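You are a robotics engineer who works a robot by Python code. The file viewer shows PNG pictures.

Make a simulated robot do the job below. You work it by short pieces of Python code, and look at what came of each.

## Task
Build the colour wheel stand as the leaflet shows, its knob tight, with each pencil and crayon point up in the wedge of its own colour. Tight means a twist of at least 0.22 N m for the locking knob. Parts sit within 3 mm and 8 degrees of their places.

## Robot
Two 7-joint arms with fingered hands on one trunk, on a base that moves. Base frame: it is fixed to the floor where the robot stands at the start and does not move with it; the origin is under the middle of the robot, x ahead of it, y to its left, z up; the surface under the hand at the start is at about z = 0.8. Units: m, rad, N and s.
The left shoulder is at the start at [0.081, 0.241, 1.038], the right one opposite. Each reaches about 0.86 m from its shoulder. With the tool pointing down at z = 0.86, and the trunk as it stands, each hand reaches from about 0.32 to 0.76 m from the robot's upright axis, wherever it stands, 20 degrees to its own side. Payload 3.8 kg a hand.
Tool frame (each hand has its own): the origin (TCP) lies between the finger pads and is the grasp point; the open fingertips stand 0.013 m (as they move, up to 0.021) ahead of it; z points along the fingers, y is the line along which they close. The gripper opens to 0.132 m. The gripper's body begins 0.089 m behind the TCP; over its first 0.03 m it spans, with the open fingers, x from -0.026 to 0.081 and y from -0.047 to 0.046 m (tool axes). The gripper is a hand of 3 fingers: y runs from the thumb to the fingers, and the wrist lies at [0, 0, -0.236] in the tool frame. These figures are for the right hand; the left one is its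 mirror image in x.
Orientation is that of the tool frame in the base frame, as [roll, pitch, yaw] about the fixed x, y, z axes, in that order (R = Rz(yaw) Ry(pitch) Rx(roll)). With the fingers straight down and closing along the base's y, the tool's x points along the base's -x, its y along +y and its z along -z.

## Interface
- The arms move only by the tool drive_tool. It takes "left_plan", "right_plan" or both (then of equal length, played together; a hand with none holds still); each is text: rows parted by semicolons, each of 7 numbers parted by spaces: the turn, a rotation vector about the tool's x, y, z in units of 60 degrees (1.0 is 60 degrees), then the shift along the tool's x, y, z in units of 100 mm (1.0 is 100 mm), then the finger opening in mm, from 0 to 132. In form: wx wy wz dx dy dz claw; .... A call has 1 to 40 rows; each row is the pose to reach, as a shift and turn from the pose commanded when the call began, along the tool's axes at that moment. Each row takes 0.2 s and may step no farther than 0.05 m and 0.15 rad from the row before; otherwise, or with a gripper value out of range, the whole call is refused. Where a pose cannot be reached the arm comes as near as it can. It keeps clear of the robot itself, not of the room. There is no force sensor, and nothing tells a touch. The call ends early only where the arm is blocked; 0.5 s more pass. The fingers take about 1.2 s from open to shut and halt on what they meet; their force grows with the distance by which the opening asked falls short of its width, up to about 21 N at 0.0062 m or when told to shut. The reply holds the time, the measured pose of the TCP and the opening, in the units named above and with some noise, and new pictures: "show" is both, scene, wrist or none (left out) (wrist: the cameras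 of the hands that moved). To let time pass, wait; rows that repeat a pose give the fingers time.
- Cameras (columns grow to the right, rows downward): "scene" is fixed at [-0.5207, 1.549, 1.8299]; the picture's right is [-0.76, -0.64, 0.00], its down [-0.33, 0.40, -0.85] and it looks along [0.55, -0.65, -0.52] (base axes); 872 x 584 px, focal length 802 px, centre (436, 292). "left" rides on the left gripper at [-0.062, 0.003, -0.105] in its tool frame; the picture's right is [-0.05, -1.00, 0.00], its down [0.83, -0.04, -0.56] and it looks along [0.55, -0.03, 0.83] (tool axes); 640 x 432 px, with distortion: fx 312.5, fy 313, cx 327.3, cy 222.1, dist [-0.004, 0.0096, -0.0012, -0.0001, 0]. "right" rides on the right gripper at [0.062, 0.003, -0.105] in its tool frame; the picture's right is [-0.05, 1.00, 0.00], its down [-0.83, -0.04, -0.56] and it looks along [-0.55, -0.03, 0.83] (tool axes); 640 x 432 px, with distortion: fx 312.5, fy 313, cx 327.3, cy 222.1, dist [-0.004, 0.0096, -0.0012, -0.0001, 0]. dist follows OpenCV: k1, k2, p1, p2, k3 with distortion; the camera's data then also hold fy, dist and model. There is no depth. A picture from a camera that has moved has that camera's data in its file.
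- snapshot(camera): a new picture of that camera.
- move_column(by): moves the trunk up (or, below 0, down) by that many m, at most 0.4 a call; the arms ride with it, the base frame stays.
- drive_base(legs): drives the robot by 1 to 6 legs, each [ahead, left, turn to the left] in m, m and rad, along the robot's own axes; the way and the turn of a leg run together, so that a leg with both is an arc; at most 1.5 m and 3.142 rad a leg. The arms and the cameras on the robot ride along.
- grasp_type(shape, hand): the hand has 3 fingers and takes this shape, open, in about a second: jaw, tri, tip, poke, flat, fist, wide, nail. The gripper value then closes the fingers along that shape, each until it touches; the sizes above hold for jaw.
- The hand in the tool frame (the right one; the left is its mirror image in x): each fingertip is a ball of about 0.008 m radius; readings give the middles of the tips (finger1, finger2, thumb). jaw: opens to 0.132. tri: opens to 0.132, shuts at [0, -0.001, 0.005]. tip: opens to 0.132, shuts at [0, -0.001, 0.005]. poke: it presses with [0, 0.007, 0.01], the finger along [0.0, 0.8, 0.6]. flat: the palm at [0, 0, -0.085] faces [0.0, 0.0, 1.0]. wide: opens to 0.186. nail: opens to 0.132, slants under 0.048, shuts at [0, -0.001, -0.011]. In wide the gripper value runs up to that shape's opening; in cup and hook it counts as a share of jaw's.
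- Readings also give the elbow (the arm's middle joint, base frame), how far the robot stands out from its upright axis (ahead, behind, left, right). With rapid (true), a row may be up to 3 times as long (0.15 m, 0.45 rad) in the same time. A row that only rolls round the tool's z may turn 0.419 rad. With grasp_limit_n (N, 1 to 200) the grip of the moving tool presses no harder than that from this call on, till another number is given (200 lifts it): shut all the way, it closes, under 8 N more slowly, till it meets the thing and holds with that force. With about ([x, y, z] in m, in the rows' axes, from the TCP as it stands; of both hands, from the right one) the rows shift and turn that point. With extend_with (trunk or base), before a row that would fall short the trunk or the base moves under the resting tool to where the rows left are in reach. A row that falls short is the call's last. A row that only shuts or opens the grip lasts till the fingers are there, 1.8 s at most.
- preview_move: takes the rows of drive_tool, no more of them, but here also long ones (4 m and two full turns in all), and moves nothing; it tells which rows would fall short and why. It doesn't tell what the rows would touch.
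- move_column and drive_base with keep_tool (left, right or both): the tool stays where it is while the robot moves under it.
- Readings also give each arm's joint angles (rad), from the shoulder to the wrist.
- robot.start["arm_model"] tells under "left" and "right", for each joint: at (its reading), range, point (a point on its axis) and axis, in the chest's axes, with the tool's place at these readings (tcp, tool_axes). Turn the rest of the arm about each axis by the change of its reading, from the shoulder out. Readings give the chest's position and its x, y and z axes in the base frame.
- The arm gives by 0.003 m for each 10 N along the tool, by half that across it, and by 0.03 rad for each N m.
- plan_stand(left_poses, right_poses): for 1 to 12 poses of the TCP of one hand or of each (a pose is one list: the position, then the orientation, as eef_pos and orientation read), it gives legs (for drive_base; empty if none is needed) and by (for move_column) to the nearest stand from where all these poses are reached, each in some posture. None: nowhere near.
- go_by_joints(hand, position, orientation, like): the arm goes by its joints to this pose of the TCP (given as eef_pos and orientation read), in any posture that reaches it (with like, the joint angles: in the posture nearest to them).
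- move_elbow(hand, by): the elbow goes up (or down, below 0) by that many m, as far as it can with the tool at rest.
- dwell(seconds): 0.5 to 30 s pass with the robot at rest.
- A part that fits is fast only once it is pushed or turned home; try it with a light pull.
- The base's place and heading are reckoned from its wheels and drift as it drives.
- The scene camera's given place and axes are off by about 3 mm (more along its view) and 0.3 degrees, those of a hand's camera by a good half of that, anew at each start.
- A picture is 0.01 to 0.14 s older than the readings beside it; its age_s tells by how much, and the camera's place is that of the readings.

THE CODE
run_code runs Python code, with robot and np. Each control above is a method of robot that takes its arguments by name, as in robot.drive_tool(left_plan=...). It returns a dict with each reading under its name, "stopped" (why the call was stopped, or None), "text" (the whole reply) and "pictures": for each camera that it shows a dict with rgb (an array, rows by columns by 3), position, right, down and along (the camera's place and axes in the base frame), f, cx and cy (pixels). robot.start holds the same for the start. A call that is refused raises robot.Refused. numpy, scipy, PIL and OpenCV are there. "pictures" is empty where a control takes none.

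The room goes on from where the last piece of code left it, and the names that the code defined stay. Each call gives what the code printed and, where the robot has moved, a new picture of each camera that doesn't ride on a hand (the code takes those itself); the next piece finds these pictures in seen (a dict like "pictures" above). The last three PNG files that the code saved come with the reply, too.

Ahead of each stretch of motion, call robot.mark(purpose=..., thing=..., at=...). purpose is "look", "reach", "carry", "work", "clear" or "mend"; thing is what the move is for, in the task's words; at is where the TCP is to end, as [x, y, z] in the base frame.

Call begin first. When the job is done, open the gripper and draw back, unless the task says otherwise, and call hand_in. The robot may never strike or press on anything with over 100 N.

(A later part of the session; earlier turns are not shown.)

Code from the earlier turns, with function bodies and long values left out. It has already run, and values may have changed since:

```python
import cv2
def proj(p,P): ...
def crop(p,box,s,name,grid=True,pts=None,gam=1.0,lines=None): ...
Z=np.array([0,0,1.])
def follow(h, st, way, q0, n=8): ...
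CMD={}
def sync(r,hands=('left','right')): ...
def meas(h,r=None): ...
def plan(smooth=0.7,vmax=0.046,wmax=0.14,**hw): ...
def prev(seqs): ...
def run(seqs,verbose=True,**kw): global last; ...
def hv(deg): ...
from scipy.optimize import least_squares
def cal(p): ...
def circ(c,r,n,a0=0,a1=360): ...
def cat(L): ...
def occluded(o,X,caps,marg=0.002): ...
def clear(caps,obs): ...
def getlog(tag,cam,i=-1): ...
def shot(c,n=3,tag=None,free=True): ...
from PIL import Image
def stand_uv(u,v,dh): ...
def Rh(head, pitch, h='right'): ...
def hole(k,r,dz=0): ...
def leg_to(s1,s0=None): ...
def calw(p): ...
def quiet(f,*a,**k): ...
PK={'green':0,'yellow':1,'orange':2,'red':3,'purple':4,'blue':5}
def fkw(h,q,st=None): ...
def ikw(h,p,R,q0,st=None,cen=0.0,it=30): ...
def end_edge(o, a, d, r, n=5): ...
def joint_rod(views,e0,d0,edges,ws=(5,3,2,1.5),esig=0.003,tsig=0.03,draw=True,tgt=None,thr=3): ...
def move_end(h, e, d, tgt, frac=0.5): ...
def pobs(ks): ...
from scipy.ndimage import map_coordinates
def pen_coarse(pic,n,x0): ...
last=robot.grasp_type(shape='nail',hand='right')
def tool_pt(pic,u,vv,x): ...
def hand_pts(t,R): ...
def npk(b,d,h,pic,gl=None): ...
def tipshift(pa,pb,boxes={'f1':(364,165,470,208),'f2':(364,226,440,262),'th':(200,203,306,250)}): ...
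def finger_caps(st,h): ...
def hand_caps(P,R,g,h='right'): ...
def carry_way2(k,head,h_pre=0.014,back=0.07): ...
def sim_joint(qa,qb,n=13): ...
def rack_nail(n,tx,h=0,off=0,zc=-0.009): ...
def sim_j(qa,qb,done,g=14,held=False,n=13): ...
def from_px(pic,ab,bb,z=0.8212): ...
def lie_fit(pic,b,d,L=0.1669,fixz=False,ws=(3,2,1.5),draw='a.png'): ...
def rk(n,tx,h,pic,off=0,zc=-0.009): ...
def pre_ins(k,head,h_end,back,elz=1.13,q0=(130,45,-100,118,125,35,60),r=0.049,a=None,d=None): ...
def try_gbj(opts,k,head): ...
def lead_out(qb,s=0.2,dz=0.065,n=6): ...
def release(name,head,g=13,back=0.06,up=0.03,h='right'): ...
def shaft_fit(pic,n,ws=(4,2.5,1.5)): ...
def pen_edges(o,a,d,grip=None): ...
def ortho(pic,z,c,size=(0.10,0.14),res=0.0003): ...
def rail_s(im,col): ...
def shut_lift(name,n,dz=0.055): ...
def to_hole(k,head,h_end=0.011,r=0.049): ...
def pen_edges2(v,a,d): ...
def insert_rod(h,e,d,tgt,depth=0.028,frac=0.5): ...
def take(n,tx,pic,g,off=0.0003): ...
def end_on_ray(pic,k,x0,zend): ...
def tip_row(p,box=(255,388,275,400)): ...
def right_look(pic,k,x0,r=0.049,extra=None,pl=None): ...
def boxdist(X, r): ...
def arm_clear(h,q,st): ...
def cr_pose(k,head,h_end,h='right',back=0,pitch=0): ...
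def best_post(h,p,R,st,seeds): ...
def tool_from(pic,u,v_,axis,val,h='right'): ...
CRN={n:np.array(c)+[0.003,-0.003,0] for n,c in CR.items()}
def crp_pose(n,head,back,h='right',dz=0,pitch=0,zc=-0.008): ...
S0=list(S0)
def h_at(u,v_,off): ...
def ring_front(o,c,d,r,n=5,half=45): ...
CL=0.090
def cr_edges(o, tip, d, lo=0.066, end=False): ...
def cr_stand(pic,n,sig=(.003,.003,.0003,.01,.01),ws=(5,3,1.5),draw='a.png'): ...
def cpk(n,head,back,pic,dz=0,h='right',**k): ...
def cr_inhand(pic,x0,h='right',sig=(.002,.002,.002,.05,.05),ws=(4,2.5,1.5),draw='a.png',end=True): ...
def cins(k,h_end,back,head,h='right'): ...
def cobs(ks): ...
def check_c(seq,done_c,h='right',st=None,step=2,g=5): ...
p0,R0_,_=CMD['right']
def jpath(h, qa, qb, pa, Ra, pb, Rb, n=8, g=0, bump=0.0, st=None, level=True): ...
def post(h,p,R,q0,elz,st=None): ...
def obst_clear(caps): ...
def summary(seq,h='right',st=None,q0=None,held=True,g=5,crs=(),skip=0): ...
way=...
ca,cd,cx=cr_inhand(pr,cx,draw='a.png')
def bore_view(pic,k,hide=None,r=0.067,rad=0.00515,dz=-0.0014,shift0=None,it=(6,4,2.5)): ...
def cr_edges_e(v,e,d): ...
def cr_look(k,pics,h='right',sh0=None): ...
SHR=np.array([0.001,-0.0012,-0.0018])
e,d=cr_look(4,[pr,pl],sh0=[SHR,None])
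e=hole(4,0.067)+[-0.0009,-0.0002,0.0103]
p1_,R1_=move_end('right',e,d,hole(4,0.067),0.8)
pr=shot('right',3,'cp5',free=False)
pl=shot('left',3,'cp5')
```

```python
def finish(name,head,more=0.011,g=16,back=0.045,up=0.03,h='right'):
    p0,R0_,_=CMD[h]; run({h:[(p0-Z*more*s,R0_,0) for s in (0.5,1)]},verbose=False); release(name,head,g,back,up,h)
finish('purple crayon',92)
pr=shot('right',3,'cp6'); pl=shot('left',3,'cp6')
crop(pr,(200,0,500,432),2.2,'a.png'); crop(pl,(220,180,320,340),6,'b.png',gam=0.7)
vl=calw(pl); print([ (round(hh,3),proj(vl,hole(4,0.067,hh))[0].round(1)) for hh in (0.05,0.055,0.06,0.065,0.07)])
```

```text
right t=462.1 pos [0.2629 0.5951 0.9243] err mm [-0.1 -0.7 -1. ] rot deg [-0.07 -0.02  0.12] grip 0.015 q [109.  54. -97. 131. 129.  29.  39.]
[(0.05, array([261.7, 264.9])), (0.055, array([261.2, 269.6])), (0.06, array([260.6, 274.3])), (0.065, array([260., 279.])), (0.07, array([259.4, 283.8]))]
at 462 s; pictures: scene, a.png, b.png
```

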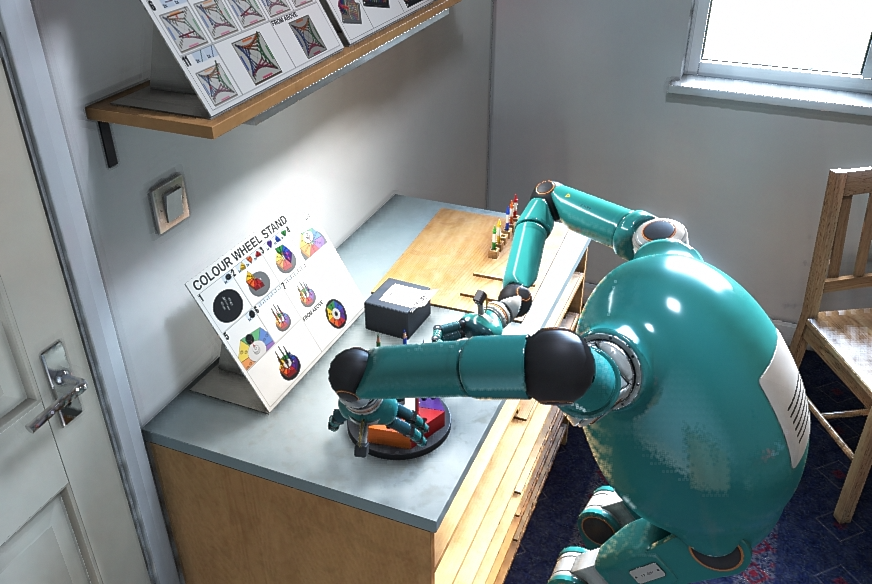

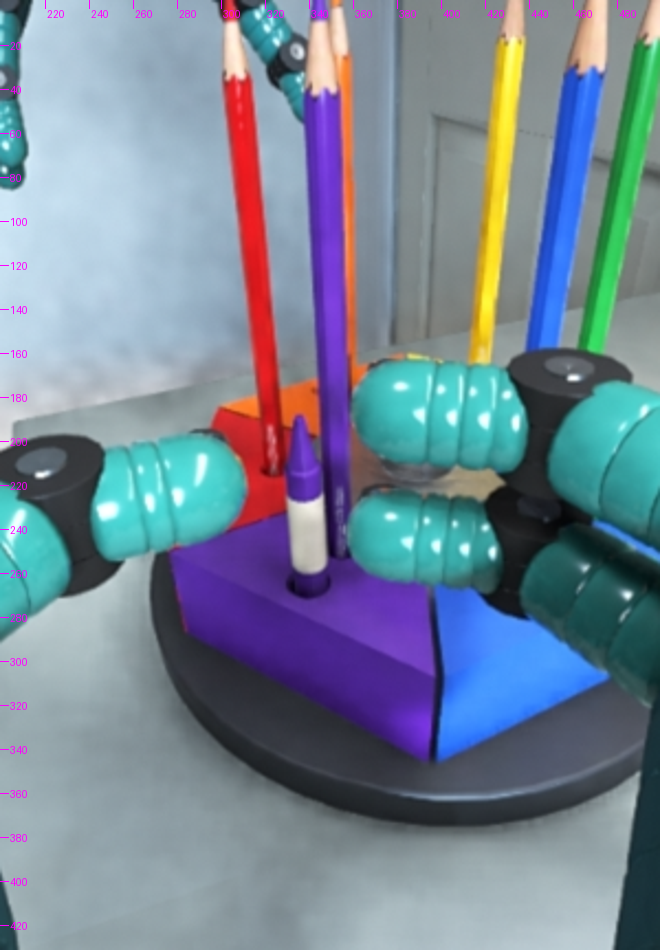

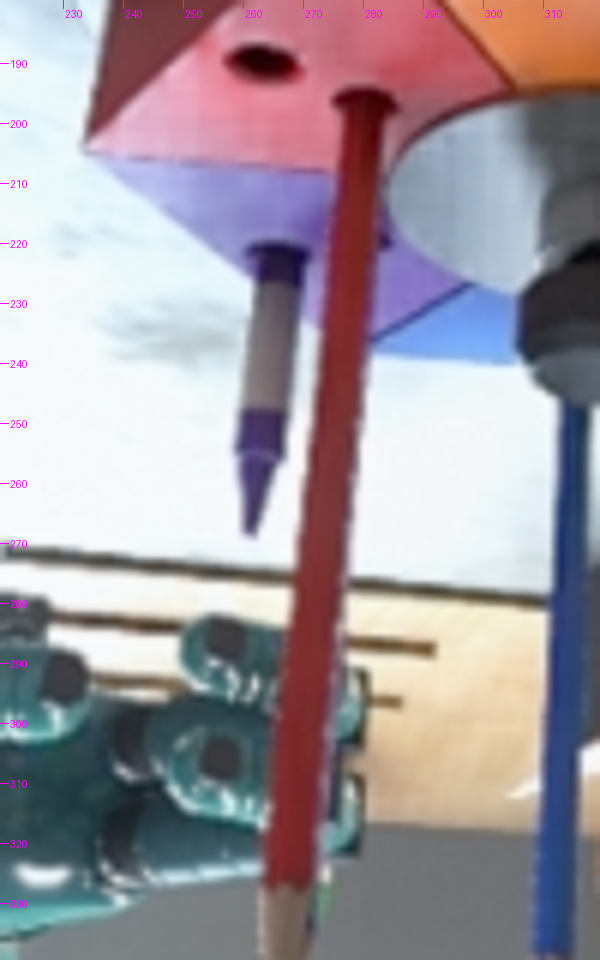

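```python
for n,xy in {'green':(0.552,0.0518),'yellow':(0.5663,0.0154),'blue':(0.595,-0.0599),'orange':(0.6091,-0.0981),'red':(0.6225,-0.136)}.items(): CRN[n]=np.array([xy[0]+0.001,xy[1]+0.0008,0.898])
ZG=0.8685
way=[(np.array([0.385,0.43,0.955]),Rh(70,0),15),(np.array([0.48,0.2,0.945]),Rh(46,0),15),(*crp_pose('blue',12,0.075,dz=0.02),15),(*crp_pose('blue',12,0.04,dz=0.003),15,0.03)]
seq=plan(right=way); summary(seq,held=False,g=15,crs=['green','yellow','blue','orange']); r=prev(seq)
if 'every row' in r['text']:
    robot.mark(purpose='reach',thing='blue crayon',at=[float(x) for x in crp_pose('blue',12,0)[0]])
    run(seq); print(last['right_elbow'])
    c1=shot('right',4,'cb1'); cr_stand(c1,'blue',sig=(.002,.002,.001,.01,.01))
```

```text
rows 20 min|q6| 29 margin 0.07 err 0.0000 min elbow 1.05 end [ 50. 111. -76. 103. 107.  57.  88.] box 0.040 crayons 0.033
rows 20 | every row is in reach
right fingertips at the last pose, as now bent (base frame): [[0.557, -0.083, 0.883], [0.557, -0.082, 0.859], [0.549, -0.051, 0.871]]
right t=466.3 pos [ 0.5643 -0.0633  0.8696] err mm [-0.3  2.2 -1.9] rot deg [-0.08 -0.2   0.23] grip 0.0151 q [  76.  111. -103.  103.  105.   57.   88.]
[0.162, -0.1259, 1.1157]
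blue shift [-0.71 -1.2   0.77] lean [0.3  0.04] 57 0.25
at 466 s; pictures: scene, a.png
```

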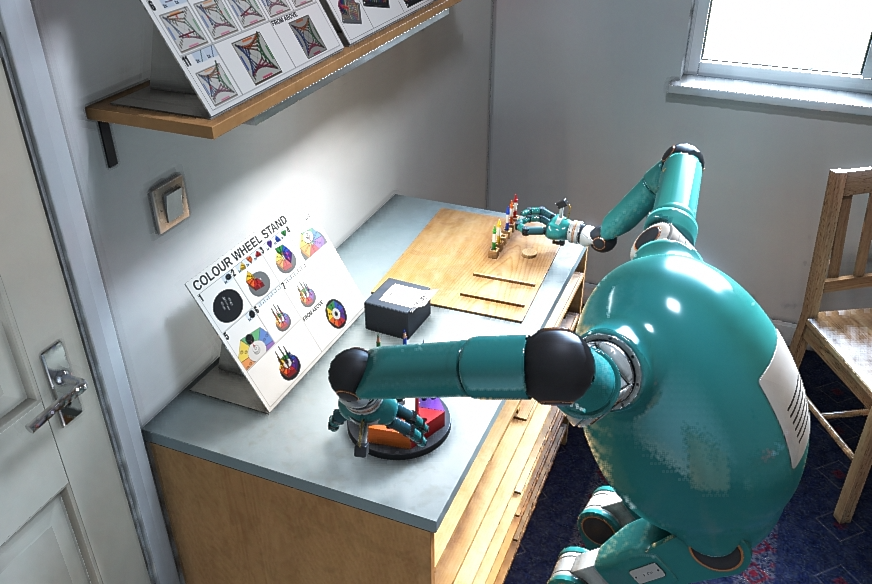

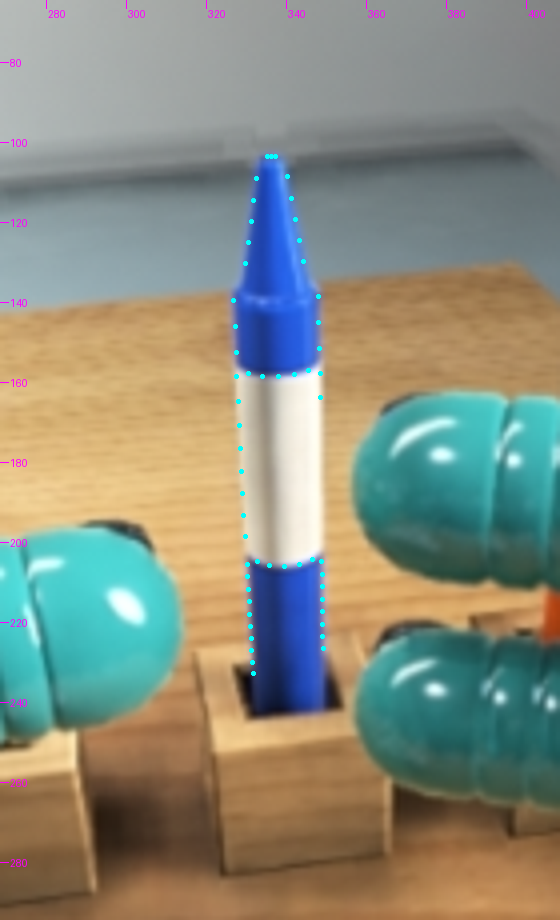

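```python
def take_crayon(n,head,pic,h='right',tgt=(0.0297,0.0003,-0.0082),g=15):
    P,R=meas(h,pic['st']); sx=1 if h=='right' else -1; now=R.T@(CRN[n]-P); print('now in hand',(now*1e3).round(1))
    p0,R0_,_=CMD[h]; pG=p0+R@(now-np.array(tgt)*[sx,1,1]); f=hv(head); D=(pG-p0)@f
    run({h:[(pG-f*b+(p0-pG+f*D)*s,R0_,g) for b,s in ((D*0.62,0.3),(D*0.3,0),(0.005,0),(0.001,0),(0,0))]},grasp_limit_n=5,verbose=False)
    robot.mark(purpose='carry',thing=n+' crayon',at=[float(x) for x in hole(PK[n],0.067,0.044)])
    run({h:[(pG,R0_,0),(pG,R0_,0)]+[(pG+Z*z-f*b,R0_,0) for z,b in ((0.004,0),(0.013,0),(0.024,0),(0.034,0.002),(0.042,0.012))]},grasp_limit_n=5)
    print(np.array(last[h+'_fingertips']))
    c=shot(h,3,'c'+n); return cr_inhand(c,[tgt[0],tgt[1],tgt[2]+0.001,0,0],h,ws=(5,3,1.5))
ca,cd,cx=take_crayon('blue',12,c1)
p0,R0_,_=CMD['right']
def way_in(k,head,head0):
    return [(p0-hv(head0)*0.05+Z*0.02,R0_,0,0.035),(np.array([0.48,0.22,0.955]),Rh(48,0),0),(np.array([0.40,0.43,0.97]),Rh(70,0),0),(*cins(k,0.03,0.04,head),0),(*cins(k,0.008,0.003,head),0,0.022)]
for head in (90,96,104):
    seq=plan(right=way_in(5,head,12)); summary(seq,crs=['green','yellow','orange'],skip=2); p,R=cins(5,-0.017,0,head); print(clear(hand_caps(p,R,16),pobs(range(6))+cobs([4])))
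```

```text
now in hand [28.1  2.8 31.5]
right t=469.6 pos [ 0.5909 -0.0616  0.9109] err mm [-1.3  0.4 -1.1] rot deg [-0.07 -0.08  0.11] grip 0.0059 q [ 79. 113. -97. 102. 106.  48.  90.]
[[ 0.0119  0.01   -0.0106]
 [-0.0121  0.0107 -0.0109]
 [ 0.0002 -0.012  -0.0122]]
crayon in hand: tip 29.1 y -0.41 z -9.59 yaw -0.45 pitch 3.71 end [-60.8   0.1  -5.7] 53 0.37
rows 22 min|q6| 20 margin 0.11 err 0.0000 min elbow 1.05 end [113.  49. -97. 116. 124.  23.  51.] box 0.030 crayons 0.036
(np.float64(0.007086049217770998), 6, 5)
rows 22 min|q6| 2 margin 0.11 err 0.0000 min elbow 0.98 end [ 99.  49. -79. 112. 100.   6.  67.] box 0.030 crayons 0.036
(np.float64(0.008590615604649235), 6, 5)
rows 22 min|q6| 9 margin 0.11 err 0.0000 min elbow 0.83 end [ 70.  29. -37. 104.  98. -39.  48.] box 0.030 crayons 0.037
(np.float64(0.01050335822834862), 6, 5)
at 470 s; pictures: scene, a.png
```

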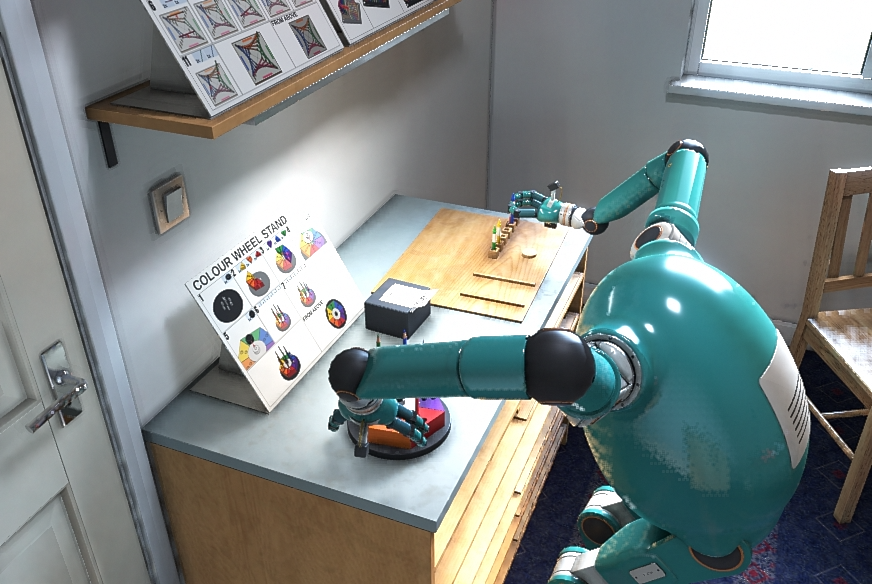

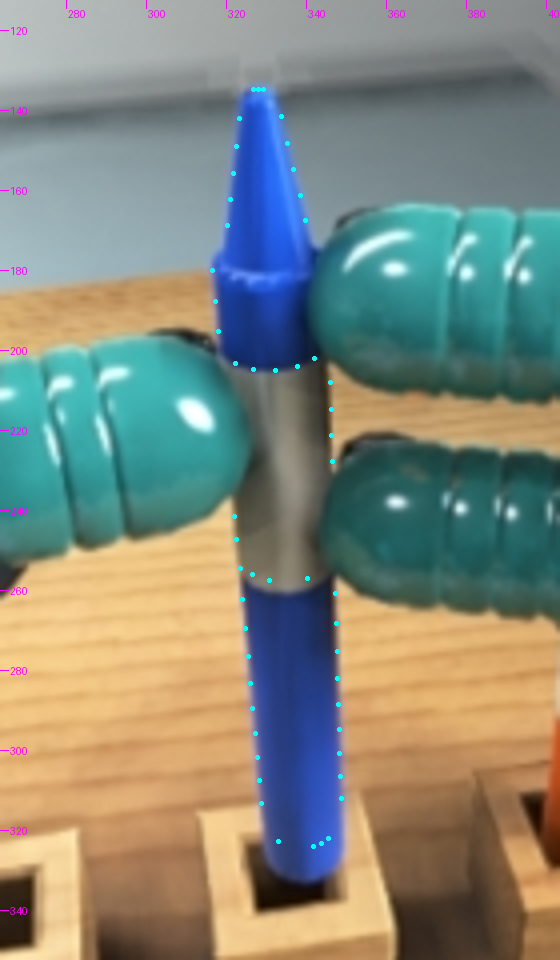

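```python
def edge_score(pic,X,Tn):
    v=cal(pic); uv=proj(v,X); t=proj(v,X+Tn*1e-4)-uv; t/=np.linalg.norm(t,axis=1)[:,None]+1e-12; n=np.stack([-t[:,1],t[:,0]],1)
    G=pic['rgb'].astype(np.float32); f=lambda q: np.stack([map_coordinates(G[...,c],q[:,::-1].T,order=1,mode='nearest') for c in range(3)],1)
    return np.sqrt(np.linalg.norm(f(uv+n)-f(uv-n),axis=1))
def cr_multi(pic,x0,h='right',end=True,draw='a.png'):
    P,R=meas(h,pic['st']); o=cal(pic)['position']; best=[]
    for dz in (-0.0025,0,0.0025):
        for dp in (-0.05,0,0.05):
            with quiet(): a,d,x=cr_inhand(pic,np.array(x0)+[0,0,dz,0,dp],h,ws=(4,2.5,1.5),draw=None,end=end)
            t,dd=P+R@(a+d*CL),R@d; L=[ring_front(o,t-dd*0.0223,dd,0.0048,5,20),ring_front(o,t-dd*0.0468,dd,0.0048,5,20)]+([end_edge(o,t-dd*CL,dd,0.0046,7)] if end else [])
            best.append((edge_score(pic,*cat(L)).mean()+edge_score(pic,*cr_edges(o,t,dd,0.087,end)).mean(),x))
    return cr_inhand(pic,max(best,key=lambda b:b[0])[1],h,ws=(1.5,),draw=draw,end=end)
```

```text
at 470 s; pictures: none, as the robot has not moved
```

```python
def cr_multi(pic,x0,h='right',end=True,draw='a.png'):
    P,R=meas(h,pic['st']); o=cal(pic)['position']; best=[]
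    for dz in (-0.0025,0,0.0025):
        for dp in (-0.05,0,0.05):
            a,d,x=quiet(cr_inhand,pic,np.array(x0)+[0,0,dz,0,dp],h,ws=(4,2.5,1.5),draw=None,end=end)
            t,dd=P+R@(a+d*CL),R@d; L=[ring_front(o,t-dd*0.0223,dd,0.0048,5,20),ring_front(o,t-dd*0.0468,dd,0.0048,5,20)]+([end_edge(o,t-dd*CL,dd,0.0046,7)] if end else [])
            best.append((edge_score(pic,*cat(L)).mean()+edge_score(pic,*cr_edges(o,t,dd,0.087,end)).mean(),x))
    return cr_inhand(pic,max(best,key=lambda b:b[0])[1],h,ws=(1.5,),draw=draw,end=end)
ca,cd,cx=cr_multi(getlog('cblue','right'),[0.0292,0,-0.008,0,0])
for head in (84,88):
    seq=plan(right=way_in(5,head,12)); summary(seq,crs=['green','yellow','orange'],skip=2); p,R=cins(5,-0.017,0,head); print(clear(hand_caps(p,R,16),pobs(range(6))+cobs([4])))
```

```text
crayon in hand: tip 28.3 y -0.44 z -9.24 yaw -0.50 pitch -0.59 end [-61.7   0.1  -9.9] 59 0.22
rows 22 min|q6| 20 margin 0.11 err 0.0000 min elbow 1.03 end [109.  47. -96. 119. 130.  34.  41.] box 0.033 crayons 0.039
(np.float64(0.005865963236700305), 6, 5)
rows 22 min|q6| 20 margin 0.11 err 0.0000 min elbow 1.02 end [106.  48. -92. 117. 123.  26.  47.] box 0.033 crayons 0.039
(np.float64(0.006905542831326264), 6, 5)
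at 470 s; pictures: a.png
```

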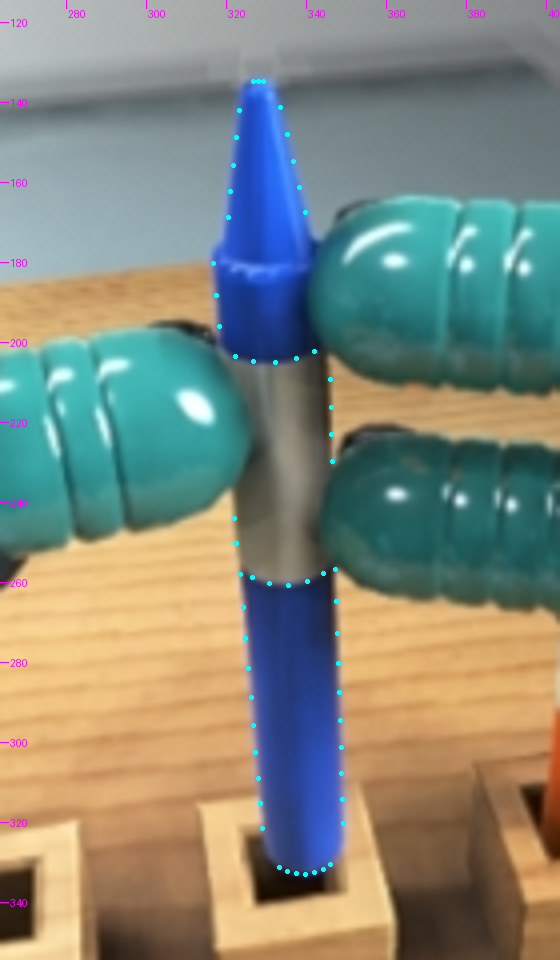

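```python
HD=86; run(plan(right=way_in(5,HD,12))); print(last['right_elbow'],np.array(last['right_fingertips']))
pr=shot('right',3,'cb4'); pl=shot('left',3,'cb4')
ca,cd,cx=cr_multi(pr,cx+[0,0,0.0015,0,0.01],draw='b.png')
e,d=cr_look(5,[pr],sh0=[SHR]); crop(pl,(270,200,370,340),6,'c.png',gam=0.7,pts=proj(calw(pl),cr_edges_e(calw(pl),e,d)[0]))
```

```text
right t=474.4 pos [0.3292 0.6366 0.924 ] err mm [ 0.4 -0.6  0.2] rot deg [-0.09 -0.3  -0.31] grip 0.0044 q [105.  48. -91. 118. 129.  27.  40.]
[0.3699, 0.1236, 1.0155] [[ 0.0121  0.0095 -0.0115]
 [-0.0121  0.0107 -0.0109]
 [ 0.0003 -0.0122 -0.0112]]
crayon in hand: tip 28.3 y -0.59 z -8.58 yaw -0.80 pitch -0.07 end [-61.7   0.3  -8.7] 59 0.56
predicted [ 0.   -2.22  9.96] [-0.58 -0.47] cam height [0.9846]
end-hole mm [ 0.02 -2.2   9.94] lean deg [-0.59 -0.45] 72 0.71 | shifts [array([ 1.3, -0.9, -1.6])] [(25, 0.44, 0.03)]
at 474 s; pictures: scene, t.png, a.png, c.png
```

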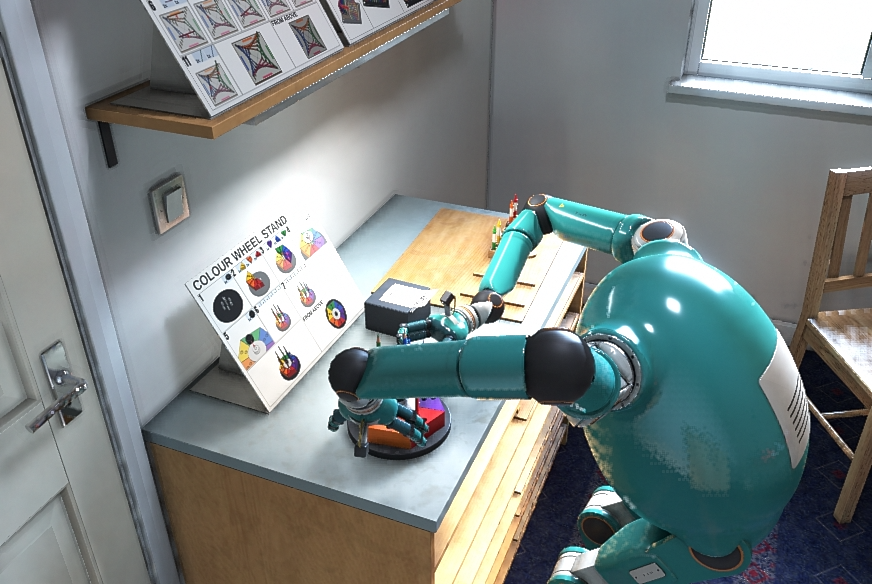

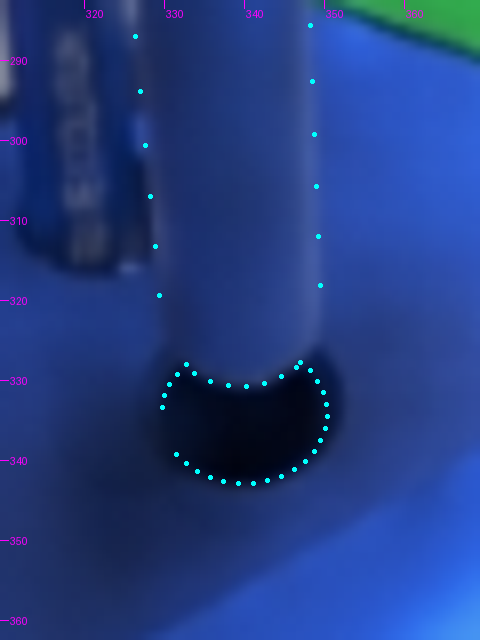

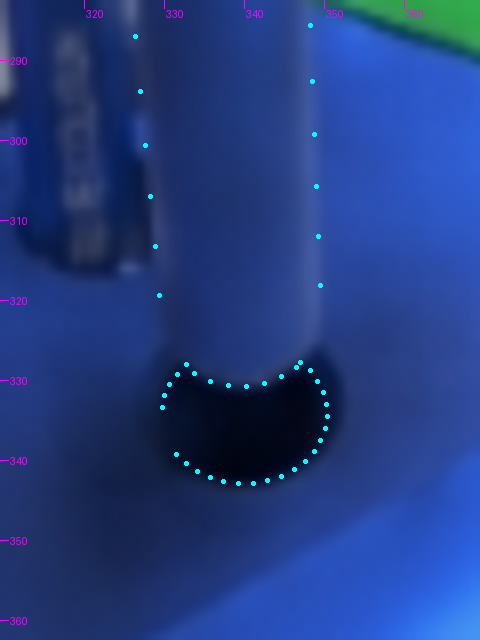

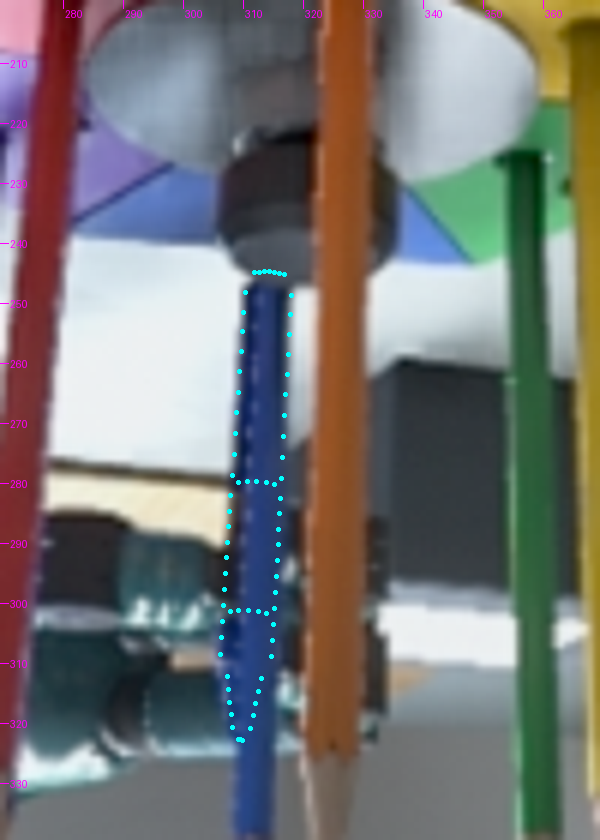

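```python
def enter(k,e,d,h='right',depth=0.006):
    p1_,R1_=move_end(h,e,d,hole(k,0.067),0.8); h0=e[2]-hole(k,0.067)[2]
    run({h:[(p1_+Z*z,R1_,0) for z in (0.006,0.003,0.001,-0.002,-depth) if z<h0-0.001]})
    p=shot(h,3,'in',free=False); print('before: tip %.1f'%(cx[0]*1e3)); return cr_inhand(p,cx,h,draw='a.png',end=False)
_=enter(5,e,d)
```

```text
right t=475.8 pos [0.329  0.6392 0.9092] err mm [-0.2 -0.6  1.4] rot deg [-0.05 -0.47 -0.25] grip 0.0028 q [103.  47. -91. 117. 127.  27.  40.]
before: tip 28.3
crayon in hand: tip 24.3 y -0.62 z -5.48 yaw -0.99 pitch -13.38 end [-63.9   0.5 -20.7] 36 0.74
at 476 s; pictures: scene, a.png
```

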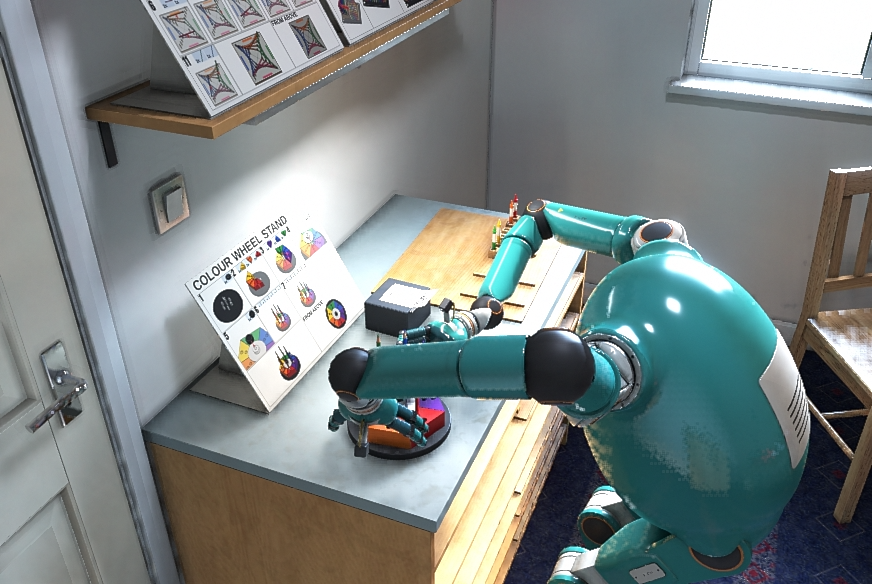

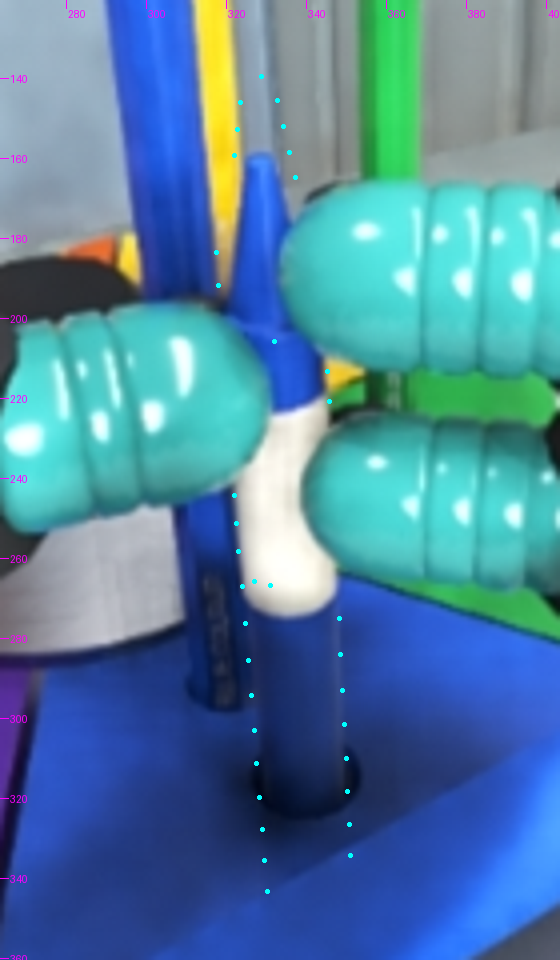

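```python
release('blue crayon',HD,16,0.045,0.03)
pr=shot('right',3,'cb6'); crop(pr,(160,0,540,432),2.2,'a.png')
v=calw(pr); v['position']=v['position']-SHR; print([ (round(hh,3),proj(v,hole(5,0.067,hh))[0].round(1)) for hh in (0.05,0.054,0.06)])
```

```text
right t=478.1 pos [0.3271 0.5954 0.9373] err mm [ 1.   0.5 -0.5] rot deg [ 0.01 -0.31 -0.13] grip 0.0147 q [105.  56. -90. 125. 129.  26.  40.]
[(0.05, array([334.5, 224.6])), (0.054, array([334.1, 218.4])), (0.06, array([333.5, 208.8]))]
at 478 s; pictures: scene, a.png
```

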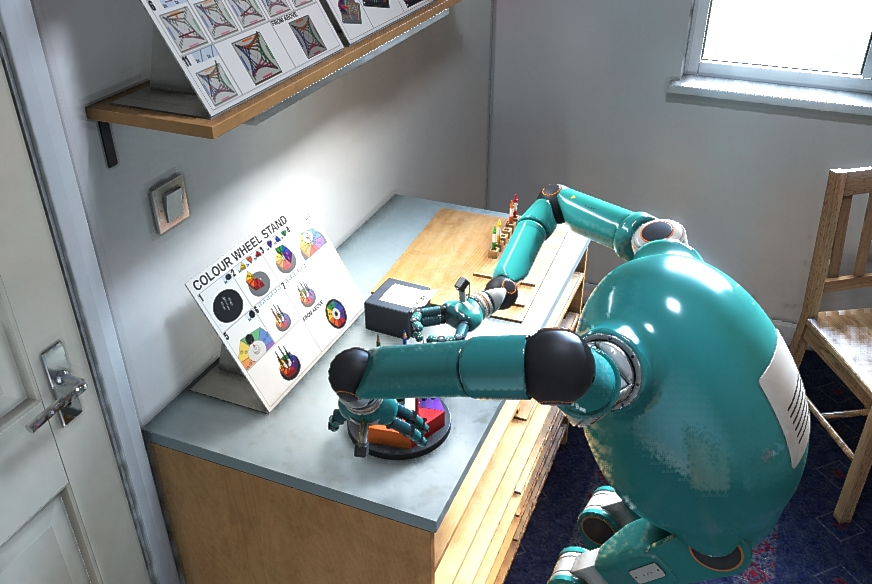

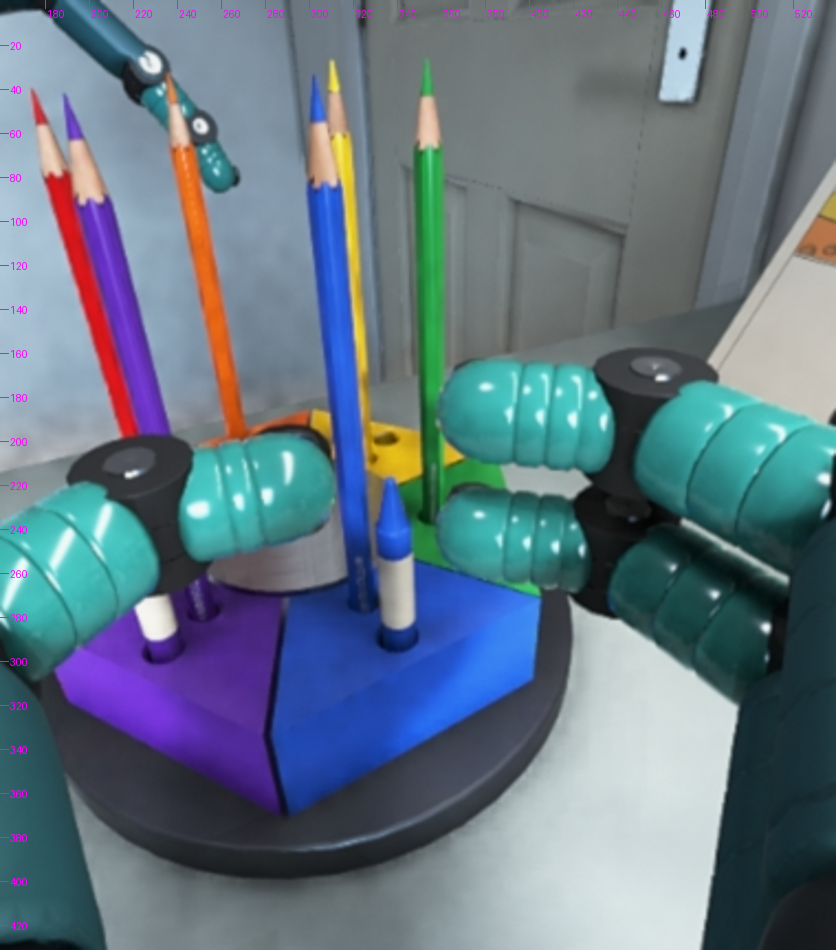

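```python
def arm_clear(h,q,st):
    t,R,P=fkw(h,q,list(st)); el,w=P[3],t-R[:,2]*0.236
    X=np.array([el+(w-el)*s for s in np.linspace(0,1,14)]+[w+R[:,2]*s for s in (0.05,0.1,0.13)]); r=np.r_[np.full(13,0.04),0.038,0.034,0.04,0.042]
    return boxdist(X,r)
CA=np.array([-0.0595,0,-0.005])
for stn in [(0.033,0.388,10),(0.045,0.40,10),(0.033,0.388,15),(0.045,0.43,10),(0.04,0.42,15),(0.033,0.388,20),(0.04,0.45,15)]:
    st=stand_uv(*stn)
    for head in (144,149,154):
        p,R=cr_pose(0,head,-0.012); o=best_post('right',p,R,st,[(120,40,-130,55,45,90,140)]); o=[x for x in o if x[2]>0.1]
        o=sorted(o,key=lambda x:x[1][2])
        if o: print(stn,head,' | '.join('el %.2f q4 %.0f q6 %.0f q7 %.0f m %.2f box %.3f'%(x[1][2],*np.degrees(x[0][[3,5,6]]),x[2],x[3]) for x in (o[0],o[len(o)//2],o[-1])),'leaf %.3f'%o[0][4])
        else: print(stn,head,'--')
```

```text
(0.033, 0.388, 10) 144 el 0.98 q4 53 q6 78 q7 166 m 0.11 box -0.007 | el 1.03 q4 53 q6 81 q7 152 m 0.35 box 0.004 | el 1.07 q4 53 q6 90 q7 141 m 0.16 box 0.013 leaf 0.058
(0.033, 0.388, 10) 149 el 0.98 q4 43 q6 88 q7 165 m 0.12 box 0.000 | el 1.02 q4 43 q6 91 q7 154 m 0.32 box 0.013 | el 1.05 q4 42 q6 97 q7 146 m 0.15 box 0.021 leaf 0.045
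(0.033, 0.388, 10) 154 el 0.97 q4 27 q6 101 q7 166 m 0.11 box 0.010 | el 1.00 q4 27 q6 102 q7 158 m 0.23 box 0.020 | el 1.01 q4 26 q6 106 q7 152 m 0.15 box 0.027 leaf 0.032
(0.045, 0.4, 10) 144 el 0.98 q4 60 q6 75 q7 165 m 0.12 box -0.007 | el 1.04 q4 60 q6 78 q7 150 m 0.38 box 0.005 | el 1.08 q4 60 q6 88 q7 138 m 0.16 box 0.013 leaf 0.058
(0.045, 0.4, 10) 149 el 0.98 q4 52 q6 84 q7 165 m 0.13 box -0.000 | el 1.03 q4 51 q6 87 q7 151 m 0.36 box 0.013 | el 1.07 q4 51 q6 95 q7 142 m 0.16 box 0.022 leaf 0.045
(0.045, 0.4, 10) 154 el 0.98 q4 41 q6 94 q7 166 m 0.11 box 0.006 | el 1.02 q4 41 q6 96 q7 154 m 0.31 box 0.021 | el 1.04 q4 40 q6 102 q7 146 m 0.16 box 0.031 leaf 0.032
(0.033, 0.388, 15) 144 el 0.98 q4 63 q6 74 q7 164 m 0.13 box -0.007 | el 1.04 q4 63 q6 77 q7 150 m 0.39 box 0.005 | el 1.09 q4 62 q6 87 q7 137 m 0.16 box 0.013 leaf 0.058
(0.033, 0.388, 15) 149 el 0.98 q4 55 q6 82 q7 166 m 0.10 box -0.002 | el 1.03 q4 55 q6 85 q7 152 m 0.35 box 0.012 | el 1.07 q4 54 q6 93 q7 141 m 0.16 box 0.023 leaf 0.045
(0.033, 0.388, 15) 154 el 0.98 q4 45 q6 92 q7 165 m 0.12 box 0.006 | el 1.02 q4 45 q6 94 q7 153 m 0.33 box 0.021 | el 1.05 q4 44 q6 101 q7 144 m 0.16 box 0.032 leaf 0.032
(0.045, 0.43, 10) 144 el 0.98 q4 64 q6 76 q7 165 m 0.12 box -0.007 | el 1.04 q4 64 q6 79 q7 150 m 0.39 box 0.005 | el 1.09 q4 64 q6 89 q7 137 m 0.16 box 0.014 leaf 0.058
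(0.045, 0.43, 10) 149 el 0.98 q4 56 q6 85 q7 165 m 0.13 box 0.000 | el 1.04 q4 56 q6 87 q7 150 m 0.38 box 0.015 | el 1.08 q4 56 q6 95 q7 140 m 0.16 box 0.024 leaf 0.045
(0.045, 0.43, 10) 154 el 0.98 q4 47 q6 93 q7 166 m 0.11 box 0.006 | el 1.03 q4 47 q6 95 q7 153 m 0.34 box 0.023 | el 1.06 q4 47 q6 102 q7 143 m 0.16 box 0.034 leaf 0.032
(0.04, 0.42, 15) 144 el 0.98 q4 69 q6 73 q7 164 m 0.14 box -0.006 | el 1.05 q4 69 q6 76 q7 148 m 0.42 box 0.005 | el 1.10 q4 69 q6 86 q7 135 m 0.16 box 0.014 leaf 0.058
(0.04, 0.42, 15) 149 el 0.98 q4 62 q6 81 q7 165 m 0.11 box -0.001 | el 1.04 q4 62 q6 84 q7 151 m 0.37 box 0.013 | el 1.09 q4 61 q6 92 q7 138 m 0.16 box 0.024 leaf 0.045
(0.04, 0.42, 15) 154 el 0.98 q4 54 q6 89 q7 165 m 0.13 box 0.006 | el 1.04 q4 54 q6 92 q7 151 m 0.37 box 0.023 | el 1.07 q4 53 q6 99 q7 140 m 0.16 box 0.035 leaf 0.032
(0.033, 0.388, 20) 144 el 0.99 q4 71 q6 70 q7 163 m 0.16 box -0.006 | el 1.05 q4 71 q6 74 q7 147 m 0.43 box 0.005 | el 1.10 q4 70 q6 84 q7 134 m 0.16 box 0.014 leaf 0.058
(0.033, 0.388, 20) 149 el 0.98 q4 64 q6 78 q7 165 m 0.13 box -0.002 | el 1.04 q4 64 q6 81 q7 150 m 0.39 box 0.013 | el 1.09 q4 63 q6 90 q7 137 m 0.16 box 0.024 leaf 0.045
(0.033, 0.388, 20) 154 el 0.98 q4 56 q6 87 q7 166 m 0.11 box 0.002 | el 1.03 q4 56 q6 89 q7 152 m 0.35 box 0.020 | el 1.07 q4 55 q6 97 q7 140 m 0.16 box 0.034 leaf 0.032
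(0.04, 0.45, 15) 144 el 0.99 q4 72 q6 75 q7 164 m 0.15 box -0.005 | el 1.05 q4 72 q6 78 q7 148 m 0.42 box 0.006 | el 1.10 q4 71 q6 87 q7 134 m 0.16 box 0.015 leaf 0.058
(0.04, 0.45, 15) 149 el 0.98 q4 65 q6 83 q7 165 m 0.12 box -0.001 | el 1.04 q4 65 q6 85 q7 150 m 0.38 box 0.015 | el 1.09 q4 65 q6 93 q7 136 m 0.16 box 0.026 leaf 0.045
(0.04, 0.45, 15) 154 el 0.98 q4 58 q6 90 q7 166 m 0.10 box 0.004 | el 1.03 q4 58 q6 92 q7 152 m 0.35 box 0.023 | el 1.08 q4 57 q6 99 q7 139 m 0.16 box 0.036 leaf 0.032
at 478 s; pictures: none, as the robot has not moved
```

```python
S1=stand_uv(0.038,0.43,13); print(np.round(S1,3),leg_to(S1),'shoulder',fkw('right',np.zeros(7),S1)[2][0].round(3))
ca=CA.copy(); cd=np.array([1.,0,0]); HG=32
pP,RP=crp_pose('green',HG,0.06,dz=0.012)
way0=[(np.array([0.40,0.42,0.955]),Rh(68,0),15),(np.array([0.475,0.2,0.935]),Rh(46,0),15),(pP,RP,15,0.04)]
seq0=plan(right=way0); o0=summary(seq0,held=False,g=15,crs=['green','yellow'])
# base motion under the resting tool
q=o0[-1][0]
for s in np.linspace(0,1,6)[1:]:
    st=list(np.array(S0)+(np.array(S1)-np.array(S0))*s); q,e_,m=ikw('right',pP,RP,q,st); print(np.degrees(q).round(0),round(m,2),fkw('right',q,st)[2][3].round(2))
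qP=follow('right',S1,[crp_pose('green',HG,0.0),crp_pose('green',HG,0.012,dz=0.042)],q)[-1][0]; pL,RL=crp_pose('green',HG,0.012,dz=0.042)
def plan_from(start,h,way,**k):
    sv=CMD[h]; CMD[h]=list(start)
    try: return plan(**{h:way},**k)
    finally: CMD[h]=sv
def way_green(pL,RL):
    return [(pL-hv(HG)*0.02+Z*0.035,RL,0,0.035),(np.array([0.53,0.28,0.975]),Rh(62,0),0),(np.array([0.47,0.52,0.985]),Rh(105,0),0),(*cins(0,0.06,0.035,148),0),(*cins(0,0.035,0.008,154),0,0.025),(*cins(0,0.012,0.004,154),0,0.02)]
seq=plan_from((pL,RL,0),'right',way_green(pL,RL)); out=summary(seq,st=S1,q0=qP,crs=['yellow'],skip=2)
for s,o in list(zip(seq['right'],out))[::2]+[(seq['right'][-1],out[-1])]: print(s[0].round(3),np.degrees(o[0]).round(0),'el',o[3].round(2),'m %.2f'%o[1],'hand %.0f'%(clear(hand_caps(s[0],s[1],5),pobs(range(6))+cobs([4,5]))[0]*1e3),'box %.3f leaf %.3f'%arm_clear('right',o[0],S1))
```

```text
[-0.092  0.422  0.529] [0.007899648736961322, 0.041791304169468094, 0.31883476335428185] shoulder [0.049 0.303 1.04 ]
rows 17 min|q6| 28 margin 0.09 err 0.0000 min elbow 1.04 end [ 49. 114. -77. 110.  86.  60.  96.] box 0.032 crayons 0.036
[ 46. 117. -81. 109.  87.  67.  98.] 0.52 [ 0.18 -0.1   1.15]
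[ 42. 119. -86. 108.  88.  75. 100.] 0.48 [ 0.2  -0.07  1.16]
[ 39. 120. -91. 106.  90.  82. 102.] 0.47 [ 0.22 -0.05  1.16]
[ 37. 120. -97. 104.  92.  89. 104.] 0.46 [ 0.25 -0.02  1.16]
[  36.  119. -104.  101.   94.   96.  106.] 0.33 [0.27 0.01 1.16]
rows 23 min|q6| 47 margin 0.23 err 0.0000 min elbow 1.04 end [ 113.   43. -104.   52.   18.   93.  156.] box 0.013 crayons 0.037
[0.546 0.049 0.917] [ 31. 125. -92. 104.  96.  89. 109.] el [0.27 0.02 1.19] m 0.38 hand 567 box 0.324 leaf 9.000
[0.533 0.071 0.947] [ 35. 131. -94. 108.  91.  88. 111.] el [0.26 0.03 1.22] m 0.28 hand 548 box 0.313 leaf 9.000
[0.531 0.154 0.96 ] [ 39. 134. -87. 113.  84.  81. 109.] el [0.25 0.04 1.23] m 0.23 hand 480 box 0.248 leaf 9.000
[0.53  0.242 0.97 ] [ 44. 133. -78. 117.  77.  70. 111.] el [0.24 0.03 1.22] m 0.24 hand 410 box 0.179 leaf 9.000
[0.518 0.328 0.977] [ 46. 128. -65. 116.  68.  62. 116.] el [0.26 0.03 1.2 ] m 0.30 hand 337 box 0.115 leaf 9.000
[0.496 0.414 0.981] [ 43. 117. -47. 112.  51.  53. 129.] el [0.29 0.03 1.16] m 0.46 hand 264 box 0.064 leaf 0.208
[0.475 0.498 0.984] [ 75. 100. -63. 105.  25.  48. 151.] el [0.34 0.05 1.09] m 0.36 hand 196 box 0.055 leaf 0.182
[0.448 0.561 0.982] [109.  86. -97.  95.  24.  59. 152.] el [0.39 0.13 1.1 ] m 0.35 hand 144 box 0.053 leaf 0.147
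[0.42  0.615 0.978] [ 117.   70. -107.   81.   24.   73.  153.] el [0.42 0.22 1.1 ] m 0.33 hand 97 box 0.053 leaf 0.102
[0.391 0.665 0.97 ] [ 118.   53. -109.   63.   24.   87.  156.] el [0.42 0.31 1.08] m 0.28 hand 50 box 0.052 leaf 0.066
[0.368 0.685 0.942] [ 114.   44. -105.   54.   20.   93.  157.] el [0.42 0.35 1.05] m 0.27 hand 20 box 0.046 leaf 0.048
[0.364 0.687 0.926] [ 113.   43. -104.   52.   18.   93.  156.] el [0.42 0.36 1.04] m 0.28 hand 16 box 0.035 leaf 0.041
[0.364 0.687 0.926] [ 113.   43. -104.   52.   18.   93.  156.] el [0.42 0.36 1.04] m 0.28 hand 16 box 0.035 leaf 0.041
at 478 s; pictures: none, as the robot has not moved
```

```python
robot.mark(purpose='reach',thing='green crayon',at=[float(x) for x in crp_pose('green',HG,0)[0]])
r=prev(seq0)
if 'every row' in r['text']:
    run(seq0)
    last=robot.drive_base(legs=[leg_to(S1)],keep_tool='right'); sync(last); print(last['text'])
    c1=shot('right',4,'cg1'); Image.fromarray(c1['rgb']).resize((1280,864)).save('b.png')
    pl=shot('left',3,'cg1'); Image.fromarray(pl['rgb']).resize((1280,864)).save('c.png')
```

```text
rows 17 | every row is in reach
right fingertips at the last pose, as now bent (base frame): [[0.508, 0.006, 0.892], [0.508, 0.006, 0.868], [0.49, 0.033, 0.88]]
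right t=481.8 pos [0.5081 0.0263 0.8802] err mm [-0.6  1.  -0.3] rot deg [-0.21 -0.04  0.05] grip 0.0152 q [ 65. 114. -92. 110.  84.  59.  97.]
clock: 484.9
left_eef_pos: [0.0291, 0.9544, 0.9447]
left_orientation: [-3.14, -0.523, -0.685]
left_grip_width: 0.1315
left_shape: jaw
left_fingertips: [[-0.012, 0.0738, 0.0052], [0.011, 0.074, 0.0047], [-0.0002, -0.0753, 0.0044]]
left_joint angles: [1.079, 2.443, -0.899, 2.014, -0.361, 1.045, 0.101]
left_elbow: [-0.2925, 0.8691, 1.251]
right_eef_pos: [0.5082, 0.0298, 0.8807]
right_orientation: [-0.244, -1.57, -2.334]
right_grip_width: 0.0152
right_shape: nail
right_fingertips: [[0.0125, 0.0164, -0.0108], [-0.0122, 0.0167, -0.0106], [-0.0001, -0.0171, -0.0121]]
right_joint angles: [0.845, 2.091, -1.997, 1.759, 1.597, 1.641, 1.855]
right_elbow: [0.2677, 0.007, 1.1575]
trunk travel left (down, up): [-0.35, 0.132]
robot x, y, heading: [-0.0967, 0.4216, 0.532]
stands out: [0.463, 0.28, 0.57, 0.715]
chest position: [-0.0548, 0.4465, 1.0479]
chest axes: [[0.7528, 0.4436, -0.4864], [-0.5076, 0.8616, 0.0002], [0.4192, 0.2468, 0.8737]]
at 485 s; pictures: scene, b.png, c.png
```

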